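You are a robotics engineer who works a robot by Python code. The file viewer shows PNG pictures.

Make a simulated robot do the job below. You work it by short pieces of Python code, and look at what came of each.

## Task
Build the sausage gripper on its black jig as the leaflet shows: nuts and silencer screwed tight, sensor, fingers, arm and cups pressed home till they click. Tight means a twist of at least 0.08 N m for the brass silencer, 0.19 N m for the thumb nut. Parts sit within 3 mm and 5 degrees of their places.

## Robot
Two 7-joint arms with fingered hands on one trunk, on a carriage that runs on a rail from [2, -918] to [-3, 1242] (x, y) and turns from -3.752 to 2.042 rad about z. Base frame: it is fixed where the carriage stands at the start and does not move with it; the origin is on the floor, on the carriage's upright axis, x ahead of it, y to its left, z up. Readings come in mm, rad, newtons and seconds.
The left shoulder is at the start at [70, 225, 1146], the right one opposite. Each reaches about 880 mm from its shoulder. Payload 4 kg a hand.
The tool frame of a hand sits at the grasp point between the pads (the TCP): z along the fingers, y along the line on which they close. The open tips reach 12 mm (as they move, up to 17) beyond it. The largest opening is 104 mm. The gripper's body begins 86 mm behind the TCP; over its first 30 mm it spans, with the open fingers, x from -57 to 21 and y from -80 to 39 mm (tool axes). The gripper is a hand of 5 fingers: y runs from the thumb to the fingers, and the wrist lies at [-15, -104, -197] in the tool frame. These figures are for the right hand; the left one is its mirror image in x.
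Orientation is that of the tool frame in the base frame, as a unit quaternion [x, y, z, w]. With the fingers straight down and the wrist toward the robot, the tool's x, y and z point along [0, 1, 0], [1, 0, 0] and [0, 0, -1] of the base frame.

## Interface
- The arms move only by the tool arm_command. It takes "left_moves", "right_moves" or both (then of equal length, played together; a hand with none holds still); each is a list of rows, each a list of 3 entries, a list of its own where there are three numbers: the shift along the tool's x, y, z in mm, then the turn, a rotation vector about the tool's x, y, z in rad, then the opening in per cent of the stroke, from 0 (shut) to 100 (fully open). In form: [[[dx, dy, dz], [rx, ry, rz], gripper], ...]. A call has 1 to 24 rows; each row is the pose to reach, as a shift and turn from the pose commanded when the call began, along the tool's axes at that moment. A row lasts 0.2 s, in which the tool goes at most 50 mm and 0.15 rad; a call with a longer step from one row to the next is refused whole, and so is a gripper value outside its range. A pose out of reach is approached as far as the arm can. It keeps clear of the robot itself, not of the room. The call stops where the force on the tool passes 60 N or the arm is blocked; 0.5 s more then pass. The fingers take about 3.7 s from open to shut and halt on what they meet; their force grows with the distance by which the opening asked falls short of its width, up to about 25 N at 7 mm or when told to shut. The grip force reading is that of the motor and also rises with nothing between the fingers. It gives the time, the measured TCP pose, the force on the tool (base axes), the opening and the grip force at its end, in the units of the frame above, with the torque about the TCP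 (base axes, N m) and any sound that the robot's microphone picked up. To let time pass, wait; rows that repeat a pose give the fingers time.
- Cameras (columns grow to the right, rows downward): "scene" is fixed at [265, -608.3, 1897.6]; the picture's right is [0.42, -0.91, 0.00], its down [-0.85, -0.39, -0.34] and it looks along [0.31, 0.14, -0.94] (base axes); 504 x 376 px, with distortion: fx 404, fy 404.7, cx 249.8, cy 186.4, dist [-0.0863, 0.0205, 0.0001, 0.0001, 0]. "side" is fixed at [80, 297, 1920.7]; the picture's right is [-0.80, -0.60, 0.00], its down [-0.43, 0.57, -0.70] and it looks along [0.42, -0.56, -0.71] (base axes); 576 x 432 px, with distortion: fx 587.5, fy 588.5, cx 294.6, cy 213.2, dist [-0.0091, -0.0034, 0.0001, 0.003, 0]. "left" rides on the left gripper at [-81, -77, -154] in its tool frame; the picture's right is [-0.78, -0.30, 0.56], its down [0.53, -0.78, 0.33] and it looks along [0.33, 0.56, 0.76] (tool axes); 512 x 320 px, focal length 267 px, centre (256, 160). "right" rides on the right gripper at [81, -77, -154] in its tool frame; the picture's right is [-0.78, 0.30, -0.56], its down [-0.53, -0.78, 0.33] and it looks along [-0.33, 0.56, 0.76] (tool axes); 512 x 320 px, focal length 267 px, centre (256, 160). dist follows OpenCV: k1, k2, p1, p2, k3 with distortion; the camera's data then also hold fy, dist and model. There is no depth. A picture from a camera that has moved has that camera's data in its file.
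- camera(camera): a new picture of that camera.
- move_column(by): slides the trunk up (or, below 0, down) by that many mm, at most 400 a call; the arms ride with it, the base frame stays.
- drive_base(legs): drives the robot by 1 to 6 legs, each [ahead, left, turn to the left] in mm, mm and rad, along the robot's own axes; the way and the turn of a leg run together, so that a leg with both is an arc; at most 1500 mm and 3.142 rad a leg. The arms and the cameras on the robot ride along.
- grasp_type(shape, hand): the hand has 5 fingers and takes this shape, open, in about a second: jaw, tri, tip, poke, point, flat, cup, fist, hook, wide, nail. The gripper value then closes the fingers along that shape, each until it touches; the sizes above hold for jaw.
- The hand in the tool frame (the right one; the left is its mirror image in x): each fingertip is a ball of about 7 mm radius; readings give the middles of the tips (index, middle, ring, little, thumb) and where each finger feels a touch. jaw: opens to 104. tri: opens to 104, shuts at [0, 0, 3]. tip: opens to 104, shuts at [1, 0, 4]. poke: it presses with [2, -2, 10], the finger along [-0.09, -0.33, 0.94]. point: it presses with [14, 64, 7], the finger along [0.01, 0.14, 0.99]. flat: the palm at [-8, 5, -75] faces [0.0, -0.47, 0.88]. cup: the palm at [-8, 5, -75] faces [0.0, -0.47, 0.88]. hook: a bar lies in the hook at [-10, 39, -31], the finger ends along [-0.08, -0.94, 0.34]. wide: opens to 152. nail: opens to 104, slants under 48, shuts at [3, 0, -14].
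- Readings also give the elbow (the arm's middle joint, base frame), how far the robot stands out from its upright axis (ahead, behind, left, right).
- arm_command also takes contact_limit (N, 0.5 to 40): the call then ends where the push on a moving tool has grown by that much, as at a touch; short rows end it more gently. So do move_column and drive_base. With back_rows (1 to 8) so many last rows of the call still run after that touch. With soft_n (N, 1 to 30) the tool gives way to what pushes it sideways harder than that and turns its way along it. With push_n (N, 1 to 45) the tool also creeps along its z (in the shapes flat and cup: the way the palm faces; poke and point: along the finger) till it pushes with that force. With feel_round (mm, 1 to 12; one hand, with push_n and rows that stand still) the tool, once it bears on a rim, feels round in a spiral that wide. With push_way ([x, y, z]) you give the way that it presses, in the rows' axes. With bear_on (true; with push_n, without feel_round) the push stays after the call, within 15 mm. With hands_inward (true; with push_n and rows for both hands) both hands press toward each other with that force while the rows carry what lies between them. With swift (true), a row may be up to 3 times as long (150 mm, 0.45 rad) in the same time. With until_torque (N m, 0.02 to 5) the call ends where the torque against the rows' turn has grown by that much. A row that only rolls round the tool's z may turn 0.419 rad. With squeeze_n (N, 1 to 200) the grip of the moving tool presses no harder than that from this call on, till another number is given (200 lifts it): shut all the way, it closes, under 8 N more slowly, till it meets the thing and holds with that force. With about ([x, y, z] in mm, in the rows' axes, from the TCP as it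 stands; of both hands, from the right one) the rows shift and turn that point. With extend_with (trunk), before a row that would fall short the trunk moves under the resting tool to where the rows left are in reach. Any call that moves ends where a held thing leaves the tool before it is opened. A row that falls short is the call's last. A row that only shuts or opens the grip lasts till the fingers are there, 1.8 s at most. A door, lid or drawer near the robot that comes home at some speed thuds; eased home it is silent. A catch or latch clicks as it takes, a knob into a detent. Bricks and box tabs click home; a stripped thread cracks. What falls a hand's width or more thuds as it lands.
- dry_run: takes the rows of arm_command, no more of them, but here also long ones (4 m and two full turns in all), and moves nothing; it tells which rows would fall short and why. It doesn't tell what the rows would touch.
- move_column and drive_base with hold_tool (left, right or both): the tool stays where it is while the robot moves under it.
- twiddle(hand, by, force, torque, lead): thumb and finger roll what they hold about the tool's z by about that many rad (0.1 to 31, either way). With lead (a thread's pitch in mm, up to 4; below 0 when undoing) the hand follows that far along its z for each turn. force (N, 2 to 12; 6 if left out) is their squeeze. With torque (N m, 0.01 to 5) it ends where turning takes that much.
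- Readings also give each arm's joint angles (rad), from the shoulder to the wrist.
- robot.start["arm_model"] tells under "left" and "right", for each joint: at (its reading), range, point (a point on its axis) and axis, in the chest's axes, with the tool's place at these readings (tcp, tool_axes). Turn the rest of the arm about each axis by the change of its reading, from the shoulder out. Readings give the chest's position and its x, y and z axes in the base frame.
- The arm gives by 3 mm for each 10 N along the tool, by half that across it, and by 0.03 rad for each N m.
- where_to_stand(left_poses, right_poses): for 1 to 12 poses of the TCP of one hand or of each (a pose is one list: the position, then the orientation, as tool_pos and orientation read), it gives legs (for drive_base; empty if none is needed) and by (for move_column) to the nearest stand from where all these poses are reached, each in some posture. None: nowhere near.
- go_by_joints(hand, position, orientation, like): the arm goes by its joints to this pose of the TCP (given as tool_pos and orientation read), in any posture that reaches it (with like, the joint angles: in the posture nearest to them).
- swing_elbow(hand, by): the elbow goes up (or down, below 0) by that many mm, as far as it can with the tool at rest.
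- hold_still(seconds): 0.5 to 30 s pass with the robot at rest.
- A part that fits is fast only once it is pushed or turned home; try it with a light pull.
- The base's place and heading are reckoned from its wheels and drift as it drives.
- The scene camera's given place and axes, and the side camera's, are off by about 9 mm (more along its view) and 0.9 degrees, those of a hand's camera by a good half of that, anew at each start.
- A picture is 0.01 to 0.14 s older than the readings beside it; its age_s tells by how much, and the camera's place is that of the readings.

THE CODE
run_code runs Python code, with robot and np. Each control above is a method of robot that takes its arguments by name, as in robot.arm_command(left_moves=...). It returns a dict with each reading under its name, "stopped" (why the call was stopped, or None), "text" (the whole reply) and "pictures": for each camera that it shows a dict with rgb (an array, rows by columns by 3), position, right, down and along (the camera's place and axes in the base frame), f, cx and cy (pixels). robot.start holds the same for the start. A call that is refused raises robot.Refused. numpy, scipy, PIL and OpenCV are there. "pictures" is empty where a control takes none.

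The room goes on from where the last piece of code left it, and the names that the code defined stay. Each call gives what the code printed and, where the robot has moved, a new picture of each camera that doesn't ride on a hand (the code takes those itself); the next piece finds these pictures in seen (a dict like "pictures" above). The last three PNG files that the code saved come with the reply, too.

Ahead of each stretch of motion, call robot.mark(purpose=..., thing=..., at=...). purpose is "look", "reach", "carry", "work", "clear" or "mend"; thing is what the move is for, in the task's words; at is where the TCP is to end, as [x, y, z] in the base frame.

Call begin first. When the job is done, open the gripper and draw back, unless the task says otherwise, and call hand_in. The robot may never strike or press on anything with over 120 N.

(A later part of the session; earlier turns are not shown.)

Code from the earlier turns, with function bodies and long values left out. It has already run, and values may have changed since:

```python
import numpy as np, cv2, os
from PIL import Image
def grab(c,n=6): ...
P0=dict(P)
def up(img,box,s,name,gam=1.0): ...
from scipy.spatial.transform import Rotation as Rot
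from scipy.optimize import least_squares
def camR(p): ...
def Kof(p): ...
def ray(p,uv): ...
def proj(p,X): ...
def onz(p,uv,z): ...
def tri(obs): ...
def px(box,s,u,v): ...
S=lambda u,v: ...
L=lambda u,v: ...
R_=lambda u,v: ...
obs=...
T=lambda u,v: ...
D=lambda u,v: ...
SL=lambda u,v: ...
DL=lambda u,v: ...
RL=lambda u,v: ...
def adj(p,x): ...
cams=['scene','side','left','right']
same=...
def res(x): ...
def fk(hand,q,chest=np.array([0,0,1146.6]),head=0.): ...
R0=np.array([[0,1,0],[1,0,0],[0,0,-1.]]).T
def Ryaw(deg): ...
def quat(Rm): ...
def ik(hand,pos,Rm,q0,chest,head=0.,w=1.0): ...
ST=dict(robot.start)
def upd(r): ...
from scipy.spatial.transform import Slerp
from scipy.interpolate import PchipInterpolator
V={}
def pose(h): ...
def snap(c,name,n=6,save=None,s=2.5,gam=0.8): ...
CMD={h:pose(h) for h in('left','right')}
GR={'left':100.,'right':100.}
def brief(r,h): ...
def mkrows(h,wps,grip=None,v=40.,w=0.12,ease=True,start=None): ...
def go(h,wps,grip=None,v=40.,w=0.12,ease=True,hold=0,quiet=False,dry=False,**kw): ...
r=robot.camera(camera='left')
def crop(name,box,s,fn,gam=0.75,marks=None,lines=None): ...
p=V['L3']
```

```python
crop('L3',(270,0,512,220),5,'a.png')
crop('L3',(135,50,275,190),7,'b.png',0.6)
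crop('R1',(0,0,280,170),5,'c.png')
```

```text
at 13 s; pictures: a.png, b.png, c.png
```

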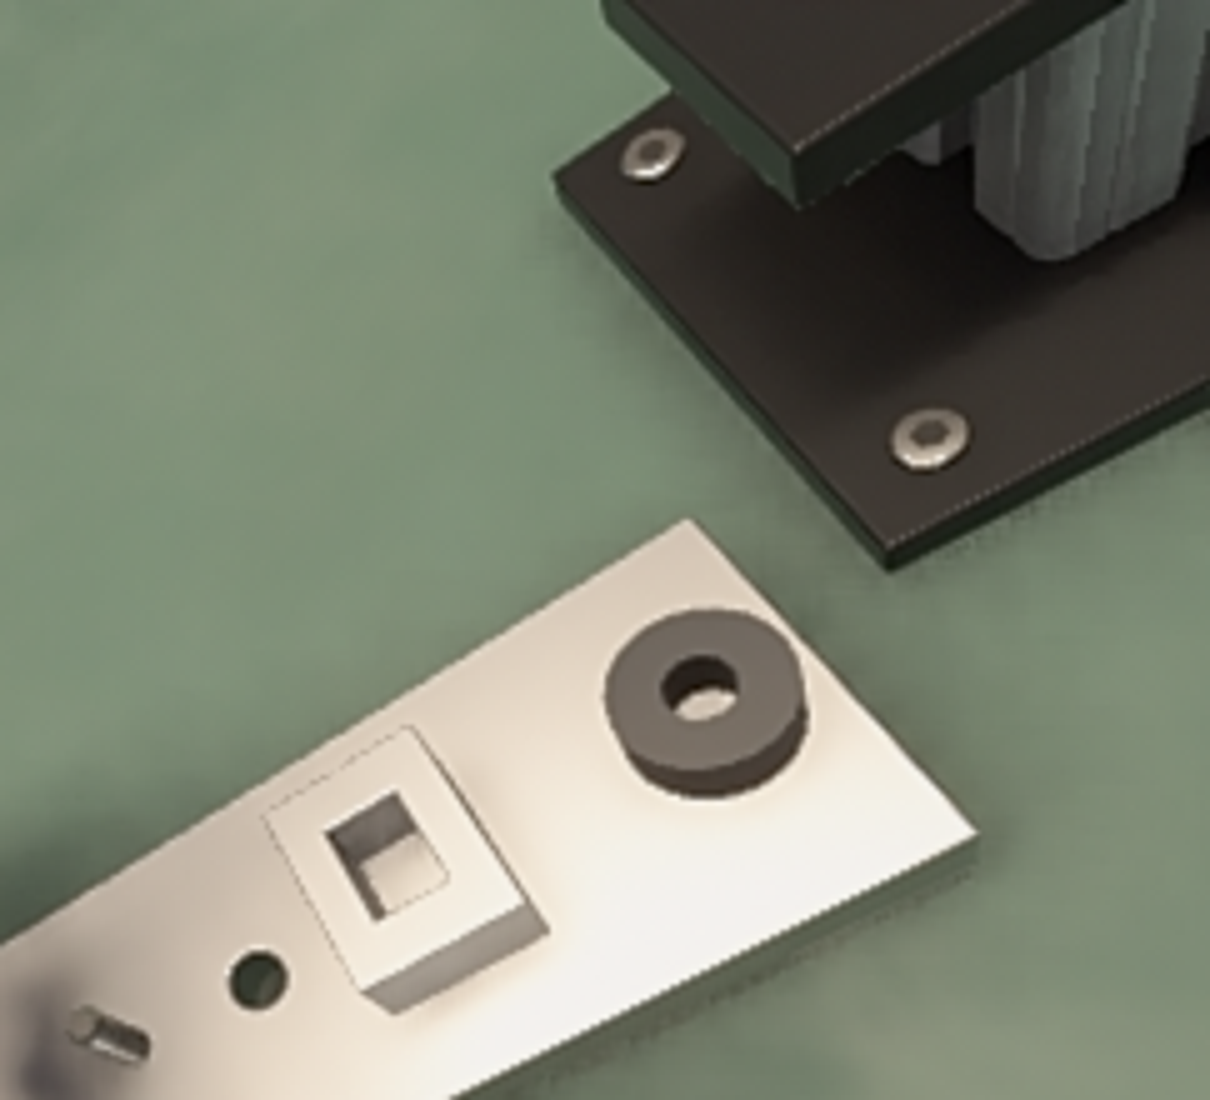

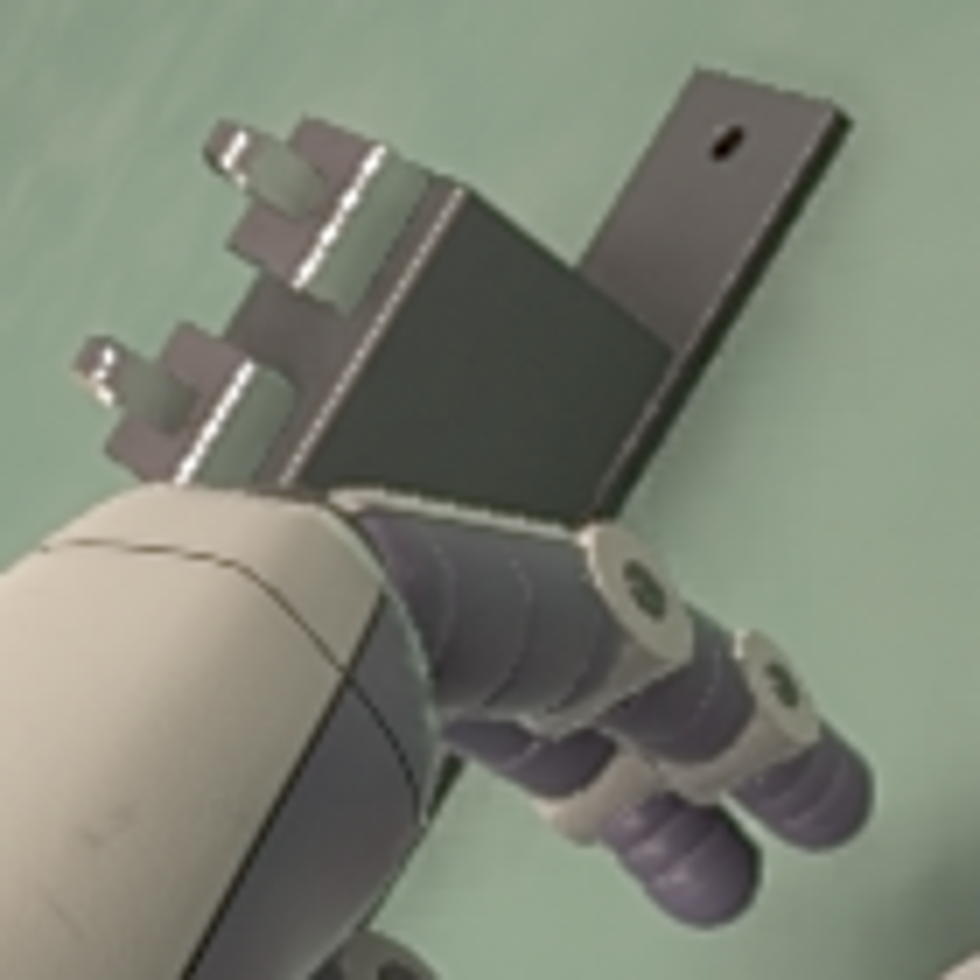

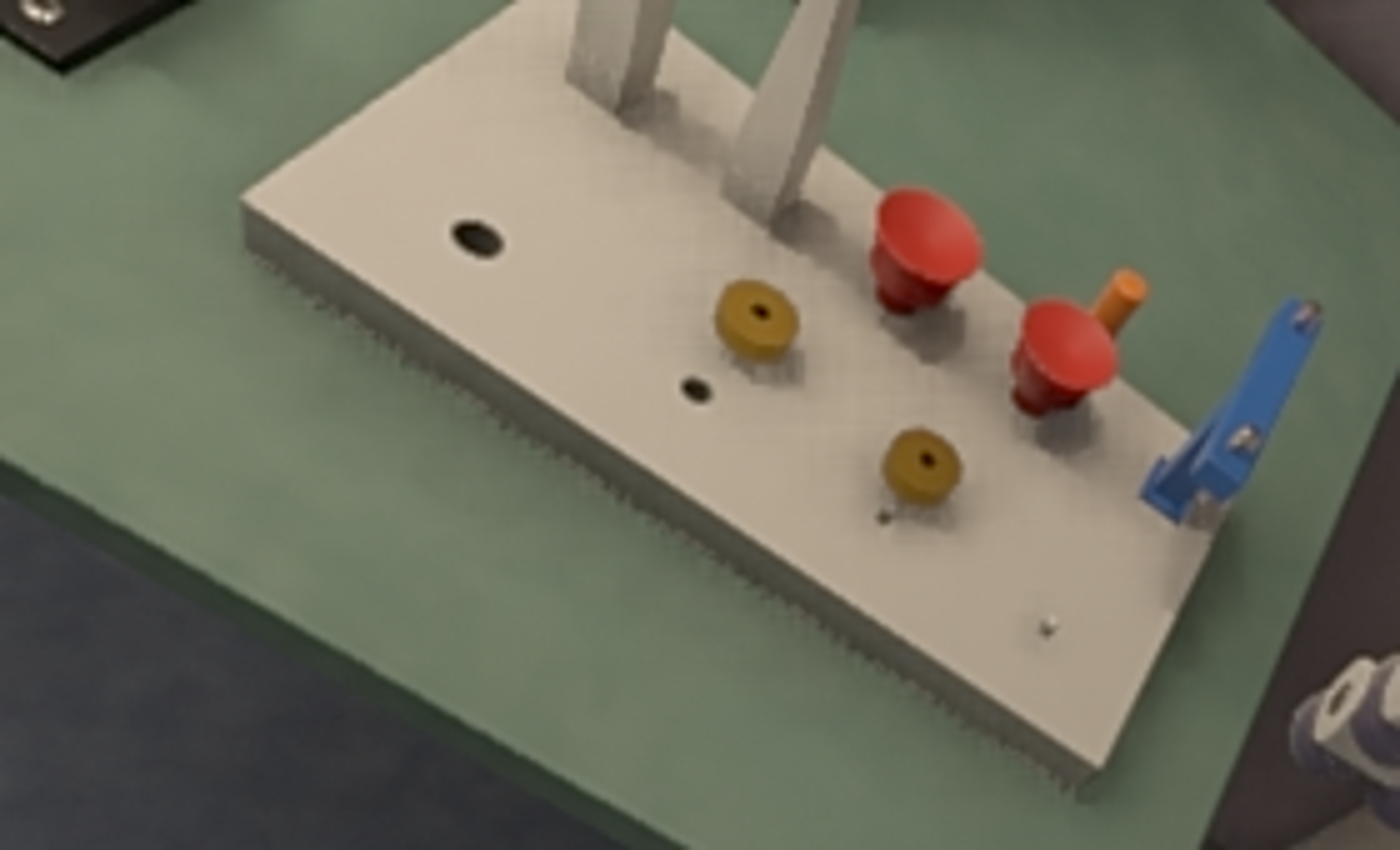

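```python
for c,n in [('scene','S'),('side','D'),('left','L0'),('right','R0')]:
    V[n]=dict(P0[c]); V[n]['cam']=c
    if c in('left','right'):
        V[n]['tcp']=np.array(robot.start[c+'_tool_pos']); V[n]['Rt']=Rot.from_quat(robot.start[c+'_orientation']).as_matrix(); V[n]['pre']=True
OBS={k:{{'scene':'S','side':'D','left':'L0','right':'R0'}[c]:uv for c,uv in o.items()} for k,o in obs.items()}
def add(view,box,s,**kw):
    for k,(u,v) in kw.items(): OBS.setdefault(k,{})[view]=px(box,s,u,v)
add('L2',(345,0),6,pl_c_fr=(652,657),pl_c_nr=(931,921),pl_h_small=(262,1067),port=(686,803),jig_scr_nl=(871,587),jig_scr_fl=(593,327),jig_b_nl=(834,686),jig_b_fl=(493,345),jig_t_nl=(788,367),jig_t_fl=(591,201),sq_fl=(341,931),sq_fr=(410,895),sq_nr=(469,970),sq_nl=(399,1006),stud2=(116,1103),stud2b=(143,1131))
add('L2',(220,60),5,pl_c_fl=(149,849),pl_c_nl=(218,1068),pl_h_big=(345,862),stud1=(197,917),body_h2=(401,107),body_c1=(375,61),body_c2=(476,86),body_t2=(295,141),body_t1=(171,347),peg2=(166,118),peg1=(94,243))
add('L3',(270,0),5,pl_c_fr=(690,517),pl_c_nr=(979,832),pl_h_small=(259,980),port=(700,688),jig_scr_nl=(929,433),jig_scr_fl=(652,153),jig_b_nl=(889,549),jig_b_fl=(553,176),jig_t_nl=(796,151),sq_fl=(323,832),sq_fr=(400,789),sq_nr=(452,880),sq_nl=(374,922),stud2=(83,1024),stud2b=(136,1048),jig_f_nl=(891,573))
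add('L3',(135,50),7,body_h2=(728,143),body_c1=(697,66),body_c2=(838,105),body_t2=(464,187),peg2=(222,142),peg1=(92,361))
add('L3',(0,0),2.5,pl_c_nl=(428,785))
add('R0',(0,0),5,sq_fl=(429,282),sq_fr=(466,305),sq_nr=(436,335),sq_nl=(397,311),stud2=(245,192))
add('R1',(0,0),5,tray_nl=(241,198),tray_nr=(1102,767),tray_hole=(477,239),tray_hole2=(696,390),nut1=(761,312),nut2=(927,460),cup1=(930,235),cup2=(1070,345),sensor=(1130,284),arm_pf=(1312,312),arm_pn=(1248,436),jig_scr_nr=(41,8))
SAME=same+[['sq_fl','sq_fr','sq_nr','sq_nl'],['jig_scr_nl','jig_scr_fl'],['jig_b_nl','jig_b_fl'],['stud2b','pl_c_fr'],['stud1','stud2'],['body_h2','body_c1','body_c2'],['body_t1','body_t2'],['peg1','peg2']]
VERT=[('stud2','stud2b'),('jig_b_nl','jig_f_nl')]
TIPS=[('L3',0,px((135,50),7,821,797)),('L3',1,px((135,50),7,706,872))]
def orth(M):
    U,S_,Vt=np.linalg.svd(M); return U@Vt
MNT={'left':(np.array([-81,-77,-154.]),orth(np.array([[-0.7765,-0.2963,0.556],[0.535,-0.7764,0.3333],[0.333,0.5562,0.7614]]).T)),
     'right':(np.array([81,-77,-154.]),orth(np.array([[-0.7765,0.2963,-0.556],[-0.535,-0.7764,0.3333],[-0.333,0.5562,0.7614]]).T))}
def setcam(p,pos,Rm):
    q=dict(p); q['position']=pos; q['right'],q['down'],q['along']=Rm.T; return q
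def tcp_of(p):
    # blend of the TCP reading and the TCP implied by the camera's data
    t,M=MNT[p['cam']]; Rc=camR(p)@M.T; pc=p['position']-Rc@t
    return (pc+p['tcp'])/2, orth(Rc+p['Rt'])
def nominal(p):
    if p['cam'] in MNT:
        t,M=MNT[p['cam']]; a,B=tcp_of(p); return setcam(p,a+B@t,B@M)
    return p
CAL={c:np.zeros(6) for c in cams}; DV={}; W={}; DR=np.zeros(3)
def viewpose(n,dv=None,dr=None):
    p=V[n]; a,B=p.get('_t') or tcp_of(p); p['_t']=(a,B)
    dv=DV.get(n,np.zeros(6)) if dv is None else dv
    a=a+dv[:3]; B=Rot.from_rotvec(dv[3:]).as_matrix()@B
    if p.get('pre'):
        dr=DR if dr is None else dr; H=Rot.from_rotvec([0,0,dr[2]]).as_matrix(); a=H@a+[dr[0],dr[1],0]; B=H@B
    return a,B
def cam(n,cal=None,dv=None,dr=None,tool=False):
    p=V[n]; c=p['cam']; x=(CAL if cal is None else cal)[c]
    if c in MNT:
        t,M=MNT[c]; a,B=(np.zeros(3),np.eye(3)) if tool else viewpose(n,dv,dr)
        return setcam(p,a+B@(t+M@x[:3]),B@M@Rot.from_rotvec(x[3:]).as_matrix())
    return adj(p,x)
EXTRA=[]
def BA(show=True,pts=None):
    global DR
    names=list(OBS); views=sorted({v for o in OBS.values() for v in o}); hv=[v for v in views if V[v]['cam'] in MNT]
    idx={k:i for i,k in enumerate(names)}
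    for k in names:
        if k not in W:
            o=list(OBS[k].items())
            W[k]=tri([(cam(v),uv) for v,uv in o])[0] if len(o)>1 else onz(cam(o[0][0]),o[0][1],850)
    byv={v:(np.array([idx[k] for k in names if v in OBS[k]]),np.array([OBS[k][v] for k in names if v in OBS[k]])) for v in views}
    n0=27+6*len(hv)
    def res(x,det=False):
        cal={c:x[6*i:6*i+6] for i,c in enumerate(cams)}; dr=x[24:27]; dv={v:x[27+6*i:33+6*i] for i,v in enumerate(hv)}; X=x[n0:].reshape(-1,3)
        r=[dr/[3,3,0.004]]
        for i,c in enumerate(cams):
            s=1 if i<2 else .55; r+=[cal[c][:3]/(6*s),cal[c][3:]/(0.01*s)]
        for v in hv: r+=[dv[v][:3]/0.5,dv[v][3:]/0.0015]
        for v in views:
            i,uv=byv[v]; e=proj(cam(v,cal,dv.get(v),dr),X[i])-uv; r.append(e.ravel()/0.3)
            if det:
                for j,ee in zip(i,e):
                    if np.abs(ee).max()>0.6: print('  res',v,names[j],ee)
        for v,i,uv in TIPS:
            e=proj(cam(v,cal,tool=True),V[v]['tips'][i])[0]-uv; r.append(e/1.5)
            if det: print('  tip',v,i,e)
        for g in SAME:
            z=X[[idx[k] for k in g if k in idx],2]; r.append((z-z.mean())/0.1)
        for a,b in VERT: r.append((X[idx[a],:2]-X[idx[b],:2])/0.1)
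        Wd={k:X[i] for k,i in idx.items()}
        for f in EXTRA: r.append(np.atleast_1d(f(Wd)))
        return np.concatenate(r)
    x0=np.concatenate([CAL[c] for c in cams]+[DR]+[DV.get(v,np.zeros(6)) for v in hv]+[W[k] for k in names])
    s=least_squares(res,x0,x_scale='jac',loss='soft_l1',f_scale=2.0,max_nfev=12)
    x=s.x
    for i,c in enumerate(cams): CAL[c]=x[6*i:6*i+6]
    DR=x[24:27]
    for i,v in enumerate(hv): DV[v]=x[27+6*i:33+6*i]
    for k in names: W[k]=x[n0:].reshape(-1,3)[idx[k]]
    C=np.linalg.pinv(s.jac.T@s.jac); sd=np.sqrt(np.diag(C))
    print('cost',s.cost,len(s.fun)-len(x),'drift',DR*[1,1,57.3]); res(x,True)
    if show:
        for c in cams: print(c,CAL[c]*[1,1,1,57.3,57.3,57.3])
        for v in hv[-8:] if show is True else show: print(v,DV[v]*[1,1,1,57.3,57.3,57.3])
    for k in (pts or names): print(k,W[k],sd[n0:].reshape(-1,3)[idx[k]])
import time; t=time.time(); BA(); print(time.time()-t)
```

```text
cost 1131.7973575123317 204 drift [-0.36 -0.   -0.01]
  res D tray_nl [ 0.25 -1.33]
  res D sensor [0.22 0.74]
  res D f1 [ 0.1  -0.76]
  res D f2 [-0.07 -0.9 ]
  res D arm_pn [-0.44  1.44]
  res D leaf_tr [-1.2  0.2]
  res D leaf_br [-0.17  2.28]
  res L0 jig_t_nl [-0.2  -0.75]
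  res L0 leaf_bl [ 0.32 -0.73]
  res L2 stud1 [0.9  0.11]
  res L2 body_t1 [-2.01 -1.24]
  res L3 pl_c_nl [1.17 0.64]
  res L3 jig_b_fl [0.13 0.85]
  res L3 sq_fl [ 0.33 -0.79]
  res L3 stud2b [0.93 0.25]
  res R0 port [0.09 0.64]
  res R0 leaf_bl [ 0.38 -0.67]
  res R0 tray_hole [4.91 1.  ]
  res R0 leaf_tr [ 4.53 -0.15]
  res R0 sq_nl [-0.64  0.03]
  res R0 stud2 [ 0.28 -0.71]
  res R1 jig_scr_nr [-0.17  2.66]
  res R1 tray_nl [-0.38 -0.86]
  res R1 tray_nr [-0.04  0.82]
  res R1 tray_hole [-0.57 -1.99]
  res R1 nut1 [ 0.02 -0.77]
  res R1 sensor [ 0.88 -0.05]
  res R1 arm_pf [ 0.86 -0.17]
  res S pl_c_fr [-0.11 -0.6 ]
  res S pl_c_nr [ 0.06 -0.68]
  res S port [-0.09 -0.68]
  res S jig_scr_nr [ 0.17 -0.87]
  res S jig_b_nl [-0.15 -0.72]
  res S leaf_bl [-1.   -0.34]
  res S tray_nl [1.64 0.36]
  res S tray_nr [-0.69 -0.58]
  res S tray_hole [ 0.8  -0.47]
  res S arm_pn [-0.84  0.22]
  res S leaf_tl [0.07 0.72]
  res S leaf_br [-0.07  0.68]
  tip L3 0 [-1.26 -7.49]
  tip L3 1 [-0.51 -7.29]
scene [-0.06 -0.86 -0.21  0.05 -0.    0.06]
side [ 0.54  1.47  1.44 -0.06  0.02  0.11]
left [ 0.11 -0.07 -0.12  0.    0.01 -0.02]
right [-0.03  0.11 -1.01  0.   -0.01  0.  ]
L0 [ 0.01 -0.11  0.15 -0.02 -0.   -0.02]
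L2 [-0.05  0.05 -0.16  0.03  0.02  0.02]
L3 [ 0.05 -0.26  0.01 -0.11  0.01  0.02]
R0 [-0.77  0.13 -0.05  0.    0.05  0.05]
R1 [ 0.42 -0.13  1.36  0.02 -0.15 -0.03]
pl_c_fr [ 620.27 -303.7   825.17] [2.25 1.56 2.24]
pl_c_nr [ 563.64 -306.89  824.93] [2.17 1.54 2.25]
pl_c_fl [605.12 -42.11 825.16] [2.38 1.77 2.24]
pl_c_nl [548.52 -45.92 825.18] [2.31 1.76 2.24]
pl_h_small [ 586.77 -219.86  825.09] [2.21 1.58 2.24]
pl_h_big [579.95 -94.22 825.04] [2.3  1.7  2.25]
port [ 590.89 -290.34  837.2 ] [2.23 1.54 2.44]
jig_pinB [ 647.84 -369.53  884.87] [2.29 1.57 2.32]
jig_pinS [ 647.72 -495.26  884.22] [2.4  1.7  2.33]
jig_scr_nl [ 613.75 -331.74  823.85] [2.23 1.56 2.27]
jig_scr_nr [ 614.08 -569.39  824.03] [2.42 1.79 2.27]
jig_b_nl [ 603.21 -320.27  820.26] [2.24 1.56 2.39]
jig_t_nl [ 627.28 -325.67  872.57] [2.23 1.54 2.21]
jig_t_fl [ 669.72 -325.57  872.61] [2.29 1.58 2.21]
leaf_bl [ 843.27 -272.79  824.17] [3.05 1.85 3.12]
body_h1 [699.55 -73.02 821.02] [2.47 1.81 2.39]
body_h2 [ 775.53 -186.48  821.06] [2.54 1.73 2.39]
body_ring [ 765.63 -111.91  856.  ] [3.03 1.97 3.75]
tray_nl [ 582.54 -646.72  855.29] [2.47 1.87 2.92]
tray_fl [ 738.21 -643.53  855.62] [2.85 1.92 2.92]
tray_nr [ 581.28 -929.39  855.64] [2.91 2.23 2.92]
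tray_hole [ 617.61 -688.47  855.59] [2.6  1.89 2.92]
tray_hole2 [ 615.5  -760.11  855.56] [2.68 1.86 2.91]
nut1 [ 644.86 -761.47  871.13] [2.76 1.89 2.99]
nut2 [ 634.73 -827.42  870.28] [2.84 1.96 2.99]
cup1 [ 699.44 -787.65  889.76] [2.92 1.95 2.93]
cup2 [ 699.08 -844.67  889.53] [3.01 2.05 2.93]
sensor [ 749.98 -851.12  885.34] [3.19 2.15 3.14]
sil [ 753.65 -654.36  868.99] [2.97 1.98 3.41]
f1 [ 699.33 -676.95  962.42] [2.76 1.92 3.17]
f2 [ 699.69 -731.34  962.44] [2.83 1.98 3.17]
arm_pf [ 741.73 -905.43  934.6 ] [3.22 2.22 2.94]
arm_pn [ 669.43 -904.89  933.99] [3.09 2.21 2.95]
leaf_tl [ 989.04 -286.78 1090.23] [3.08 2.43 3.06]
leaf_tr [ 971.54 -703.96 1090.63] [3.69 2.23 3.06]
leaf_br [ 819.43 -698.66  824.14] [3.06 2.18 3.13]
jig_scr_fl [ 682.73 -331.78  823.56] [2.4  1.62 2.28]
jig_b_fl [ 692.38 -319.72  820.48] [2.51 1.64 2.39]
sq_fl [ 595.7  -241.13  842.67] [2.22 1.57 2.27]
sq_fr [ 595.82 -252.55  842.74] [2.22 1.56 2.27]
sq_nr [ 580.76 -252.98  842.76] [2.2  1.56 2.27]
sq_nl [ 580.33 -241.88  842.8 ] [2.2  1.56 2.27]
stud2 [ 584.67 -198.25  846.77] [2.22 1.6  2.34]
stud2b [ 584.72 -198.2   826.77] [2.22 1.6  2.4 ]
stud1 [575.91 -64.79 846.69] [2.36 2.03 2.34]
body_c1 [ 797.   -185.99  821.46] [2.68 1.77 2.4 ]
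body_c2 [ 765.08 -207.22  821.3 ] [2.57 1.71 2.39]
body_t2 [ 741.09 -164.98  868.47] [2.94 1.8  2.61]
body_t1 [ 722.68 -105.03  855.5 ] [23.86 12.32 26.28]
peg2 [ 749.09 -143.34  894.41] [2.62 1.79 2.28]
peg1 [ 728.11 -113.66  894.47] [2.56 1.83 2.28]
jig_f_nl [ 587.22 -311.07  849.93] [43.51 24.81 97.04]
0.7211644649505615
at 13 s; pictures: none, as the robot has not moved
```

```python
import inspect
_ls=least_squares
def solve(res,x0,**k):
    s=_ls(res,x0,method='lm',x_scale='jac')
    return _ls(res,s.x,x_scale='jac',loss='soft_l1',f_scale=2.0,max_nfev=40)
BA.__globals__['least_squares']=solve
t=time.time(); BA(); print(time.time()-t)
```

```text
cost 44.57274240548593 204 drift [ 0.23 -0.03 -0.04]
  res L0 jig_t_nl [-0.   -0.65]
  tip L3 0 [-0.46 -0.63]
  tip L3 1 [ 0.35 -0.67]
scene [ 3.55  3.37  6.72  0.55 -0.07 -0.12]
side [-5.19 -1.65 -1.09 -0.31 -0.14  0.14]
left [-0.34 -5.65 -1.07 -0.02 -0.04 -0.01]
right [ 2.13 -1.61  0.03  0.1   0.01  0.06]
L0 [-0.09  0.1   0.07  0.01  0.02 -0.02]
L2 [-0.06  0.22  0.06  0.05  0.03 -0.03]
L3 [ 0.08 -0.29 -0.14 -0.05 -0.04  0.07]
R0 [ 0.1  -0.1  -0.23 -0.04  0.02 -0.01]
R1 [-0.05  0.08  0.27  0.05 -0.03  0.01]
pl_c_fr [ 623.54 -305.67  829.15] [1.64 1.28 2.14]
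pl_c_nr [ 567.24 -308.84  829.15] [1.55 1.28 2.14]
pl_c_fl [608.95 -44.96 829.16] [1.66 1.49 2.14]
pl_c_nl [552.8  -48.47 829.16] [1.59 1.51 2.14]
pl_h_small [ 590.62 -222.28  829.16] [1.56 1.31 2.14]
pl_h_big [583.87 -96.99 829.16] [1.6  1.43 2.14]
port [ 594.15 -292.39  842.07] [1.61 1.28 2.28]
jig_pinB [ 651.52 -371.28  887.76] [1.76 1.31 2.2 ]
jig_pinS [ 651.75 -496.05  887.75] [1.95 1.42 2.2 ]
jig_scr_nl [ 617.08 -333.52  828.41] [1.63 1.29 2.14]
jig_scr_nr [ 617.21 -569.49  828.41] [1.89 1.47 2.14]
jig_b_nl [ 607.13 -322.54  823.73] [1.65 1.29 2.29]
jig_t_nl [ 630.51 -327.56  876.63] [1.66 1.28 2.1 ]
jig_t_fl [ 672.95 -327.34  876.63] [1.72 1.29 2.1 ]
leaf_bl [ 849.46 -274.35  823.23] [2.19 1.48 2.48]
body_h1 [704.01 -75.21 824.08] [1.81 1.54 2.31]
body_h2 [ 779.66 -188.71  824.08] [1.95 1.43 2.31]
body_ring [ 768.05 -114.64  862.09] [2.52 1.67 3.58]
tray_nl [ 591.19 -642.34  844.45] [1.92 1.53 2.17]
tray_fl [ 750.21 -642.62  844.47] [2.21 1.68 2.17]
tray_nr [ 591.98 -931.83  844.46] [2.35 1.97 2.17]
tray_hole [ 625.93 -686.78  844.47] [2.01 1.57 2.17]
tray_hole2 [ 626.06 -758.47  844.47] [2.12 1.65 2.17]
nut1 [ 655.52 -760.19  859.79] [2.2  1.66 2.28]
nut2 [ 645.81 -827.44  859.8 ] [2.28 1.76 2.28]
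cup1 [ 710.59 -786.62  880.24] [2.33 1.72 2.29]
cup2 [ 710.49 -844.52  880.24] [2.41 1.82 2.29]
sensor [ 761.39 -850.71  876.61] [2.59 1.88 2.49]
sil [ 765.74 -653.46  856.95] [2.35 1.74 2.77]
f1 [ 710.7  -676.79  949.79] [2.18 1.68 2.36]
f2 [ 711.04 -731.51  949.78] [2.26 1.76 2.36]
arm_pf [ 752.66 -905.99  926.6 ] [2.63 1.95 2.31]
arm_pn [ 679.99 -906.18  926.61] [2.47 1.91 2.31]
leaf_tl [ 999.99 -282.5  1085.57] [2.39 1.92 2.36]
leaf_tr [ 979.6  -702.37 1085.57] [2.71 1.86 2.36]
leaf_br [ 829.39 -696.11  823.23] [2.47 1.84 2.48]
jig_scr_fl [ 684.84 -333.33  828.41] [1.81 1.33 2.15]
jig_b_fl [ 696.73 -322.31  823.74] [1.95 1.34 2.29]
sq_fl [ 599.47 -243.45  845.45] [1.58 1.29 2.18]
sq_fr [ 599.71 -254.9   845.46] [1.59 1.29 2.18]
sq_nr [ 584.73 -255.33  845.46] [1.56 1.29 2.18]
sq_nl [ 584.35 -244.17  845.47] [1.56 1.29 2.18]
stud2 [ 589.53 -200.11  847.19] [1.55 1.32 2.16]
stud2b [ 589.53 -200.11  829.17] [1.55 1.32 2.15]
stud1 [581.42 -64.35 847.19] [1.63 1.55 2.16]
body_c1 [ 801.85 -188.18  824.08] [2.12 1.47 2.31]
body_c2 [ 769.22 -209.64  824.08] [2.01 1.41 2.31]
body_t2 [ 745.   -167.46  872.22] [2.23 1.49 2.37]
body_t1 [ 710.7  -115.73  872.22] [2.01 1.55 2.37]
peg2 [ 753.39 -145.74  897.07] [2.04 1.5  2.19]
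peg1 [ 732.67 -115.85  897.07] [1.96 1.55 2.19]
jig_f_nl [ 607.12 -322.56  817.14] [1.65 1.29 2.36]
1.2396759986877441
at 13 s; pictures: none, as the robot has not moved
```

```python
def now(h):
    p=robot.camera(camera=h)['pictures'][h]; p=dict(p); p['cam']=h; p['tcp'],p['Rt']=pose(h)
    return tcp_of(p)
def sync(h): CMD[h]=now(h); return CMD[h]
def Rx(d): return Rot.from_euler('x',d,degrees=True).as_matrix()
def Ry(d): return Rot.from_euler('y',d,degrees=True).as_matrix()
def Rz(d): return Rot.from_euler('z',d,degrees=True).as_matrix()
def ypr(Rm): return np.degrees(Rot.from_matrix(Rm@R0.T).as_euler('ZYX'))
sync('left')
Rg=Ryaw(3.2)@Rx(-1.2)
print(Rg@[0,-35,3],Rg@[0,35,4.5])
go('left',[((588.7,-187,841),Rg)],grip=68,v=15,quiet=True)
print(now('left')[0])
go('left',[((588.7,-187,825),Rg)],v=1.5,ease=False,contact_limit=3)
snap('left','L4',save='a.png'); print(now('left')[0])
```

```text
[-34.88  -1.95  -3.73] [35.03  1.96 -3.77]
stopped: None | err [ 0.3 -1.7  1.9] [-0.28  0.14 -0.2 ]
[ 589.53 -188.08  842.94]
time: 16.4
left_tool_pos: [585.9, -188.3, 831.0]
left_orientation: [0.687, 0.726, 0.004, 0.008]
left_force: [0.8, 0.3, 2.5]
left_moment: [-0.02, 0.11, 0.01]
left_opening: 70.4
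left_grip_force: 0.1
left_shape: tri
left_fingertips: [[-8.8, 41.9, 3.9], [8.4, 42.9, 4.0], [25.2, -7.2, -55.1], [36.3, -8.3, -61.2], [0.2, -43.4, 1.9]]
left_touch: [-, -, -, -, [-4.3, -48.4, 10.8]]
left_joint angles: [1.183, 0.984, -1.44, 1.857, 0.724, -1.08, 1.11]
left_elbow: [257.9, 51.5, 1070.5]
left joints allow a turn about the tool's z of: [3.491, -2.269]
chest position: [0.9, -447.2, 1146.5]
stopped: None | err [-2.8 -1.3  6. ] [-0.36  0.22 -0.04]
[ 586.47 -188.76  831.81]
at 16 s; pictures: scene, side, a.png
```

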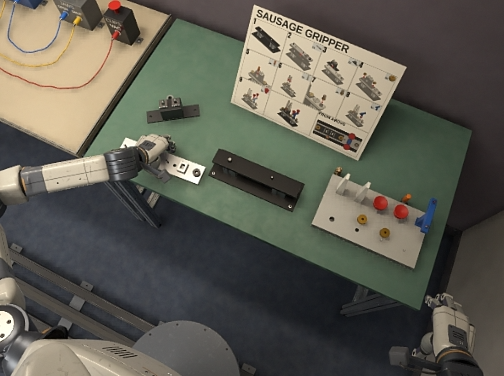

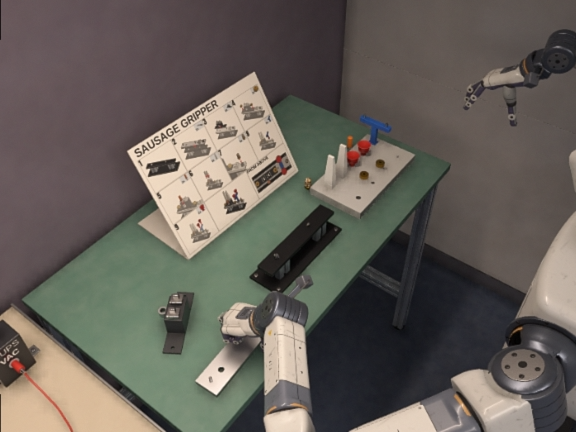

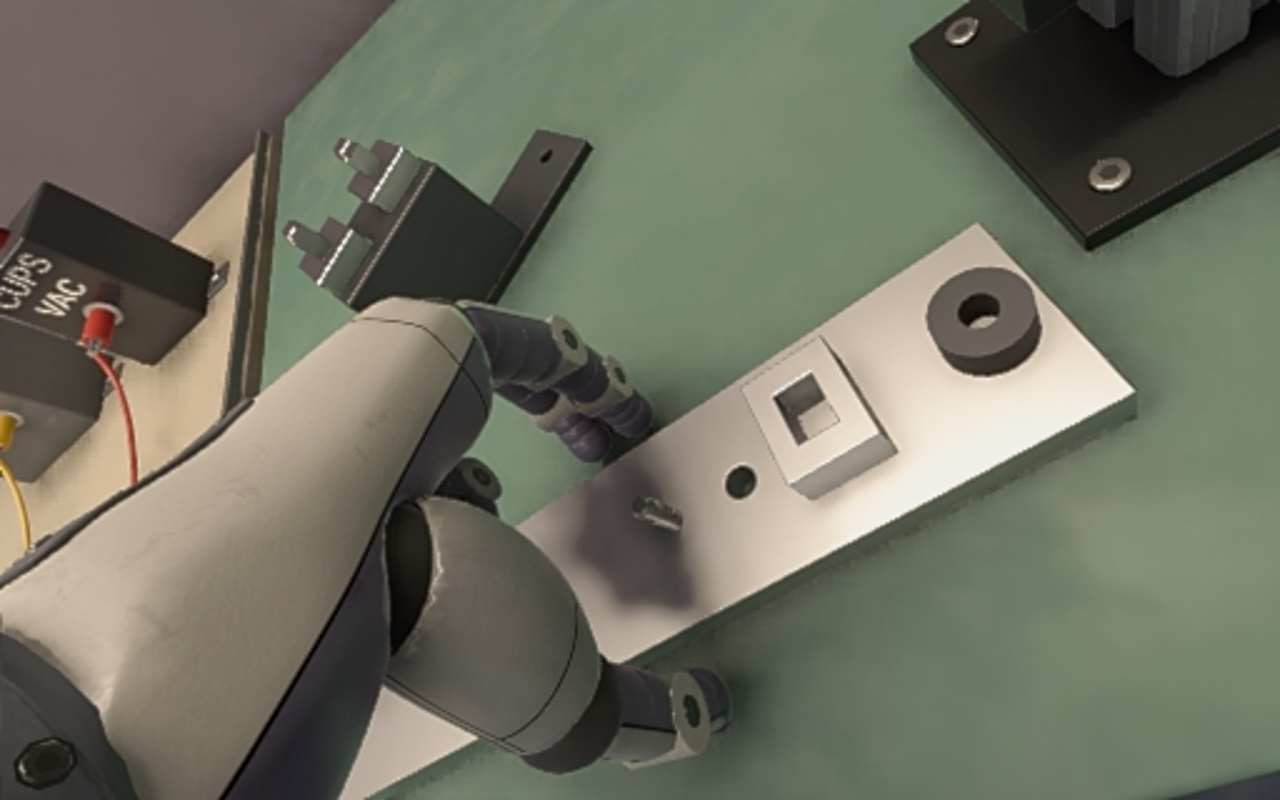

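```python
print(ST['text'][:200],'...',ST['text'][-300:]); print([k for k in ST if not k.startswith(('left','right'))])
p,Rm=sync('left')
go('left',[(p+[1.5,0,0.7],Rm)],grip=0,hold=1)
print(now('left')[0],ypr(now('left')[1]))
snap('left','L5',save='a.png')
```

```text
time: 16.4
left_tool_pos: [585.9, -188.3, 831.0]
left_orientation: [0.687, 0.726, 0.004, 0.008]
left_force: [0.8, 0.3, 2.5]
left_moment: [-0.02, 0.11, 0.01]
left_opening: 70.4
left_grip_force: 0.1
lef ...  a turn about the tool's z of: [3.491, -2.269]
trunk travel left (down, up): [-642.0, 298.0]
robot x, y, heading: [-3.0, -446.4, 0.005]
stands out: [657.0, 228.0, 1909.0, 692.0]
chest position: [0.9, -447.2, 1146.5]
chest axes: [[1.0, 0.0044, 0.0001], [-0.0044, 1.0, 0.0001], [-0.0001, -0.0001, 1.0]]
['stopped', 'text', 'time', 'trunk travel left (down, up)', 'robot x, y, heading', 'stands out', 'chest position', 'chest axes', 'pictures', 'arm_model']
time: 17.3
left_tool_pos: [589.6, -189.5, 831.7]
left_orientation: [0.688, 0.726, 0.004, 0.008]
left_force: [0.7, -0.8, 2.0]
left_moment: [-0.01, 0.09, -0.01]
left_opening: 53.7
left_grip_force: 3.8
left_shape: tri
left_fingertips: [[-9.2, 33.3, 3.6], [7.6, 32.3, 4.3], [25.2, -7.2, -55.1], [36.3, -8.3, -61.2], [-0.2, -36.6, 3.0]]
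left_touch: [[-8.7, 27.3, 3.8], [8.1, 26.7, 4.6], -, -, [-2.9, -37.4, 9.2]]
left_joint angles: [1.185, 0.979, -1.438, 1.848, 0.728, -1.08, 1.107]
left_elbow: [260.8, 49.5, 1071.8]
left joints allow a turn about the tool's z of: [3.491, -2.269]
chest position: [0.7, -447.3, 1146.5]
stopped: None | err [ 1.63 -0.74 -0.81] [ 0.06  0.02 -0.02]
[ 589.32 -190.02  832.35] [ 3.06 -0.99 -0.32]
at 17 s; pictures: scene, side, a.png
```

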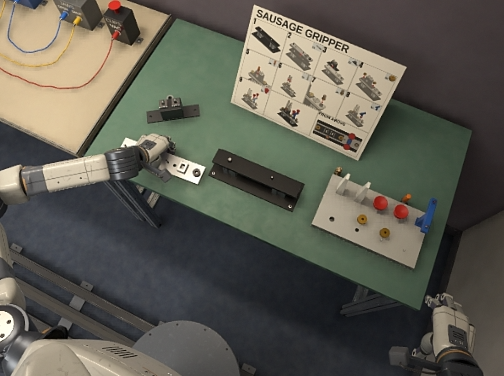

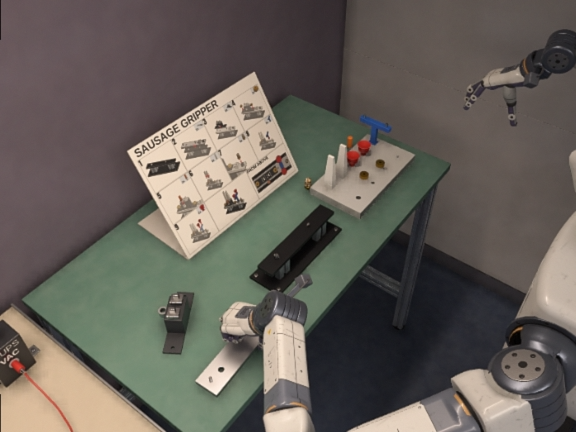

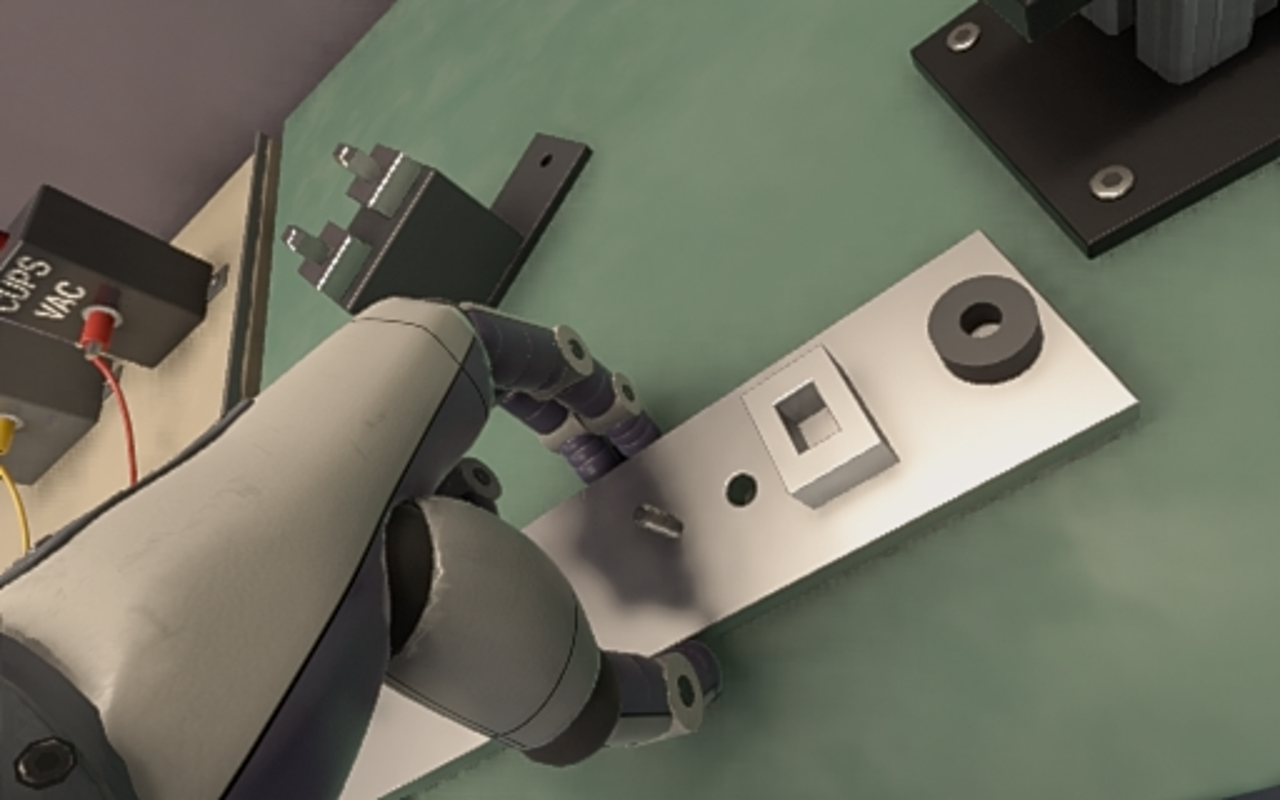

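```python
robot.mark(purpose='carry',thing='plate',at=[652,-464,890])
p,Rm=sync('left')
rows=[[[0,0,0],[0,0,0],0]]*2+[[(Rm.T@[0,0,z]).tolist(),[0,0,0],0] for z in(2,6,13,22,30)]
r=upd(robot.arm_command(left_moves=rows)); brief(r,'left')
print(now('left')[0],ypr(now('left')[1]))
snap('left','L6',save='a.png')
```

```text
time: 19.2
left_tool_pos: [589.9, -189.5, 861.2]
left_orientation: [0.687, 0.727, 0.005, 0.009]
left_force: [-1.4, 0.8, -6.0]
left_moment: [-0.02, -0.05, 0.04]
left_opening: 44.8
left_grip_force: 25.1
left_shape: tri
left_fingertips: [[-7.8, 30.6, 3.7], [8.4, 31.2, 3.8], [24.7, -4.5, -65.6], [37.5, -5.1, -69.8], [0.2, -32.6, 4.0]]
left_touch: [[-7.9, 27.1, 4.2], [7.7, 26.7, 3.8], -, -, [-0.1, -29.5, 3.0]]
left_joint angles: [1.225, 0.99, -1.407, 1.876, 0.782, -1.133, 1.077]
left_elbow: [260.5, 51.7, 1082.4]
left joints allow a turn about the tool's z of: [3.491, -2.269]
chest position: [1.6, -446.9, 1146.5]
[ 589.65 -189.81  861.24] [ 3.18 -1.12 -0.34]
at 19 s; pictures: scene, side, a.png
```

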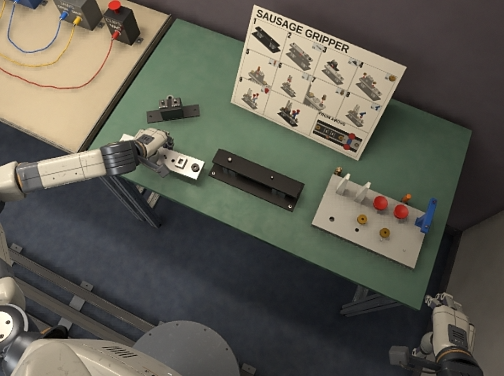

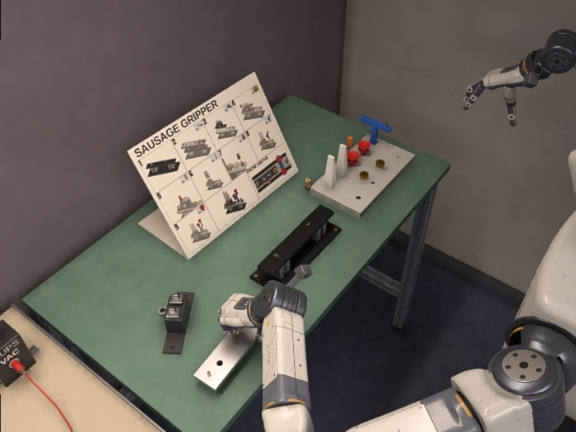

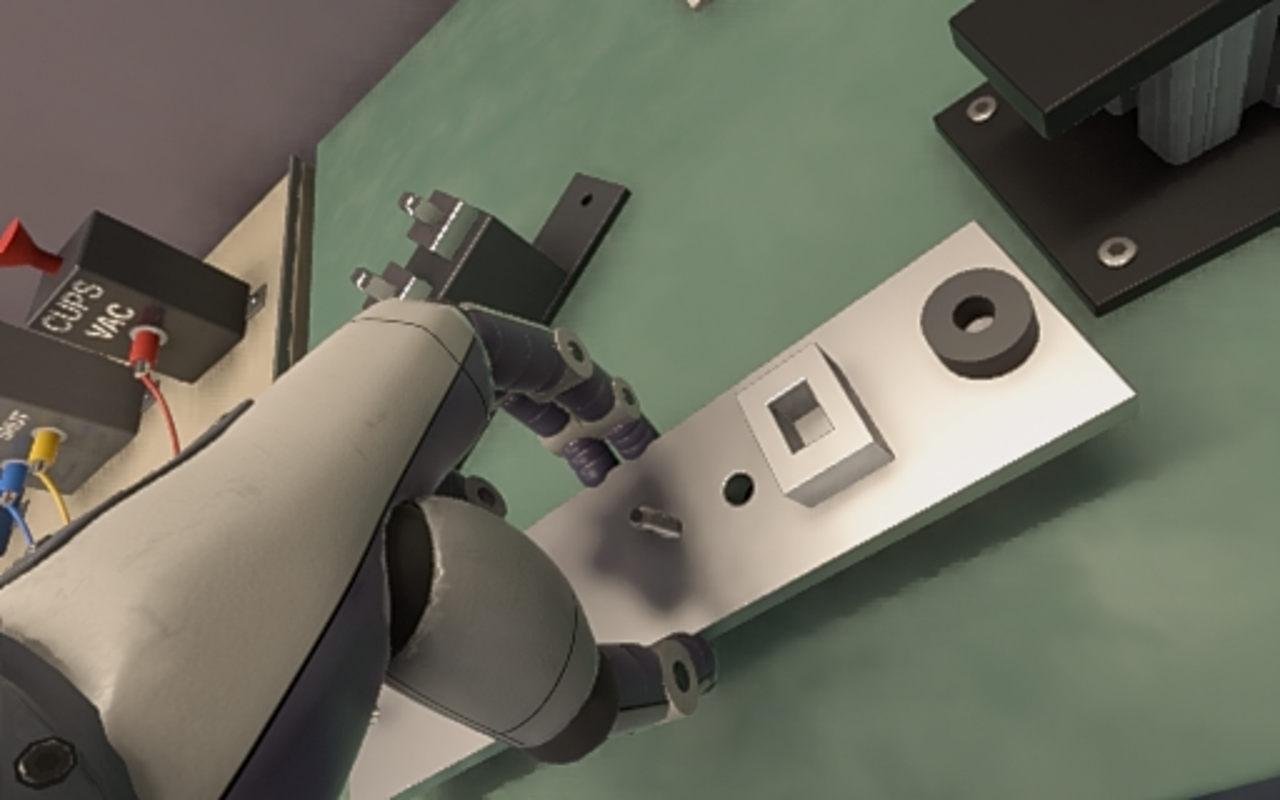

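```python
from scipy.ndimage import map_coordinates, gaussian_filter
def seg(a,b,n=None,t0=0.08,t1=0.92):
    a=np.array(a,float);b=np.array(b,float); n=n or 10
    t=np.linspace(t0,t1,n)[:,None]; d=(b-a)/np.linalg.norm(b-a)
    return np.c_[a+t*(b-a),np.tile(d,(n,1))]
def circ(c,r,n=24,a0=0,a1=360):
    t=np.radians(np.linspace(a0,a1,n,endpoint=(a1-a0<359)))
    return np.c_[c[0]+r*np.cos(t),c[1]+r*np.sin(t),np.full(n,c[2]),-np.sin(t),np.cos(t),np.zeros(n)]
def rect(c,hx,hy,n=8,sides='fnlr'):
    x,y,z=c; o={'f':seg((x+hx,y-hy,z),(x+hx,y+hy,z),n),'n':seg((x-hx,y-hy,z),(x-hx,y+hy,z),n),'l':seg((x-hx,y+hy,z),(x+hx,y+hy,z),n),'r':seg((x-hx,y-hy,z),(x+hx,y-hy,z),n)}
    return np.vstack([o[s] for s in sides])
def xf(E,t,Rm): return np.c_[E[:,:3]@Rm.T+t,E[:,3:]@Rm.T]
def findedges(p,E,rad=2.0,thr=4):
    uv=proj(p,E[:,:3]); tg=proj(p,E[:,:3]+0.1*E[:,3:])-uv; tg/=np.linalg.norm(tg,axis=1)[:,None]+1e-12
    nr=np.c_[-tg[:,1],tg[:,0]]; s=np.arange(-rad-1,rad+1.01,0.125)
    img=255*(p['fl']/255.)**p.get('eg',1.0)
    prof=0
    for o in(-0.7,0,0.7):
        pts=uv[:,None,:]+s[None,:,None]*nr[:,None,:]+o*tg[:,None,:]
        prof=prof+np.stack([map_coordinates(img[...,c],[pts[...,1],pts[...,0]],order=1,mode='nearest') for c in range(3)],-1)/3
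    g=np.linalg.norm(gaussian_filter(prof,(0,4,0),order=(0,1,0)),axis=-1)*8
    ok=np.abs(s)<=rad; loc=np.zeros_like(g,bool); loc[:,1:-1]=(g[:,1:-1]>=g[:,2:])&(g[:,1:-1]>g[:,:-2])
    sc=g*loc*ok*np.exp(-0.5*(s/rad)**2); j=sc.argmax(1); gm=sc[np.arange(len(j)),j]
    h,w=img.shape[:2]; good=(gm>thr)&(uv[:,0]>2)&(uv[:,0]<w-3)&(uv[:,1]>2)&(uv[:,1]<h-3)
    for poly in p.get('mask',[]):
        pl=np.array(poly,np.float32); good&=np.array([cv2.pointPolygonTest(pl,(float(a),float(b)),False)<0 for a,b in uv])
    return uv+s[j][:,None]*nr,nr,good
def efit(items,x0,sig,rads=(3,2,1.2,1.2),thr=4,verbose=True,extra=None,xp=None):
    # items: list of (camfun(x) or cam, edgefun(x))
    x=np.array(x0,float); xp=x.copy() if xp is None else np.array(xp,float); sig=np.array(sig,float)
    gc=lambda c,x:c(x) if callable(c) else c
    for rad in rads:
        M=[findedges(gc(c,x),f(x),rad,thr) for c,f in items]
        def rs(x): return [((proj(gc(c,x),f(x)[:,:3])-m)*nr).sum(1)[g]/0.25 for (c,f),(m,nr,g) in zip(items,M)]
        def res(x):
            r=np.concatenate(rs(x)); r=np.sign(r)*np.sqrt(2.25*np.log1p(r*r/2.25))
            return np.concatenate([r,(x-xp)/sig]+([np.atleast_1d(extra(x))] if extra else []))
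        s=_ls(res,x,method='lm',x_scale='jac'); x=s.x
    sd=np.sqrt(np.diag(np.linalg.pinv(s.jac.T@s.jac)))
    if verbose: print('fit',x,'\n sd',sd,'\n n/med',[(len(r),round(float(np.median(np.abs(r)))*.25,2)) if len(r) else 0 for r in rs(x)])
    return x
def overlay(p,E,box,s,fn,gam=0.75):
    im=crop(p,box,s,None,gam)
    for uv in proj(p,E[:,:3]):
        q=((uv+0.5-box[:2])*s-0.5)*16
        if np.abs(q).max()<1e6: cv2.circle(im,(int(q[0]),int(q[1])),24,(0,255,255),-1,cv2.LINE_AA,4)
    if fn: Image.fromarray(im).save(fn)
    return im
LM=[(np.array([(0,570),(240,385),(385,285),(590,312),(668,400),(668,450),(610,500),(530,515),(615,635),(725,622),(755,700),(740,790),(700,800),(0,800)])/2.5).tolist()]
PG=np.array([28,130,80,6.3,-45,4.3,-72,16,7.5,5.7,-115.5,12.5,13,5])
def plateE(g):
    return np.vstack([rect((0,0,0),g[0],g[1],40,'fn'),rect((0,0,0),g[0],g[1],14,'lr'),circ((0,g[2],0),g[3]),circ((0,g[4],0),g[5]),rect((0,g[6],g[7]),g[8],g[9],7),circ((0,g[10],g[11]),g[12],30),circ((0,g[10],g[11]),g[13],16)])
for n in ['L1','L2','L3','L4','L5','L6']: V[n]['mask']=LM
vs=['L1','L2','L3','L4']; ng=len(PG)
items=[((lambda x,i=i,n=n:cam(n,dv=x[4+ng+6*i:10+ng+6*i]*[1,1,1,.01,.01,.01])),(lambda x:xf(plateE(x[4:4+ng]),x[:3],Rz(x[3])))) for i,n in enumerate(vs)]
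x=efit(items,np.r_[588.1,-177,829.2,3.2,PG,np.zeros(24)],np.r_[3,3,3,1,np.ones(ng),[.5,.5,.5,.15,.15,.15]*4])
PG=x[4:4+ng]; PL0=x[:4]
```

```text
fit [ 587.92 -177.02  829.48    3.21   28.22  130.17   80.1     6.28  -45.16    4.51  -72.25   15.52    7.68    5.69 -115.57   12.08   10.99    4.26    0.34
    0.21    0.04    0.08   -0.01    0.     -0.15    0.39   -0.34   -0.06    0.03    0.05   -0.03   -0.19    0.15   -0.12    0.02    0.14   -0.16   -0.41
    0.14    0.02   -0.11   -0.14] 
 sd [0.33 0.3  0.56 0.05 0.06 0.23 0.17 0.06 0.1  0.03 0.13 0.09 0.04 0.03 0.2  0.09 0.03 0.03 0.39 0.39 0.45 0.1  0.11 0.09 0.3  0.29 0.28 0.11 0.13 0.09 0.28
 0.28 0.31 0.12 0.13 0.09 0.28 0.28 0.33 0.12 0.13 0.1 ] 
 n/med [(230, 0.16), (219, 0.07), (160, 0.07), (143, 0.07)]
at 19 s; pictures: none, as the robot has not moved
```

```python
def Reul(a): return Rot.from_euler('ZYX',a,degrees=True).as_matrix()
def pnp(c,pts,uvs,x0):
    f=lambda x:(proj(c,np.array(pts)@Reul(x[3:6]).T+x[:3])-np.array(uvs)).ravel()
    return _ls(f,x0).x
F=lambda u,v:px((0,0),2.5,u,v)
c=cam('L6')
x0=pnp(c,[(28.2,-130.2,0),(-28.2,-130.2,0),(0,-45.2,0),(0,-115.6,12),(7.7,-66.6,15.5)],[F(975,221),F(1137,394),F(739,488),F(974,314),F(766,402)],np.array([588,-177,859,3,0,0.]))
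print(x0)
x=efit([(c,lambda x:xf(plateE(PG),x[:3],Reul(x[3:])))],x0,[3]*6)
a,B=viewpose('L6'); HOLD=(B.T@(x[:3]-a),B.T@Reul(x[3:])); print(HOLD)
overlay(c,xf(plateE(PG),x[:3],Reul(x[3:])),(130,70,470,320),3.5,'a.png');
```

```text
[ 589.74 -176.74  858.06    3.11    0.74   -2.1 ]
fit [ 589.32 -176.71  857.6     3.39   -0.28   -2.28] 
 sd [0.09 0.02 0.17 0.06 0.12 0.1 ] 
 n/med [(143, 0.08)]
(array([13.12,  0.33,  3.57]), array([[ 0.  ,  1.  ,  0.03],
       [ 1.  , -0.  ,  0.01],
       [ 0.01,  0.03, -1.  ]]))
at 19 s; pictures: a.png
```

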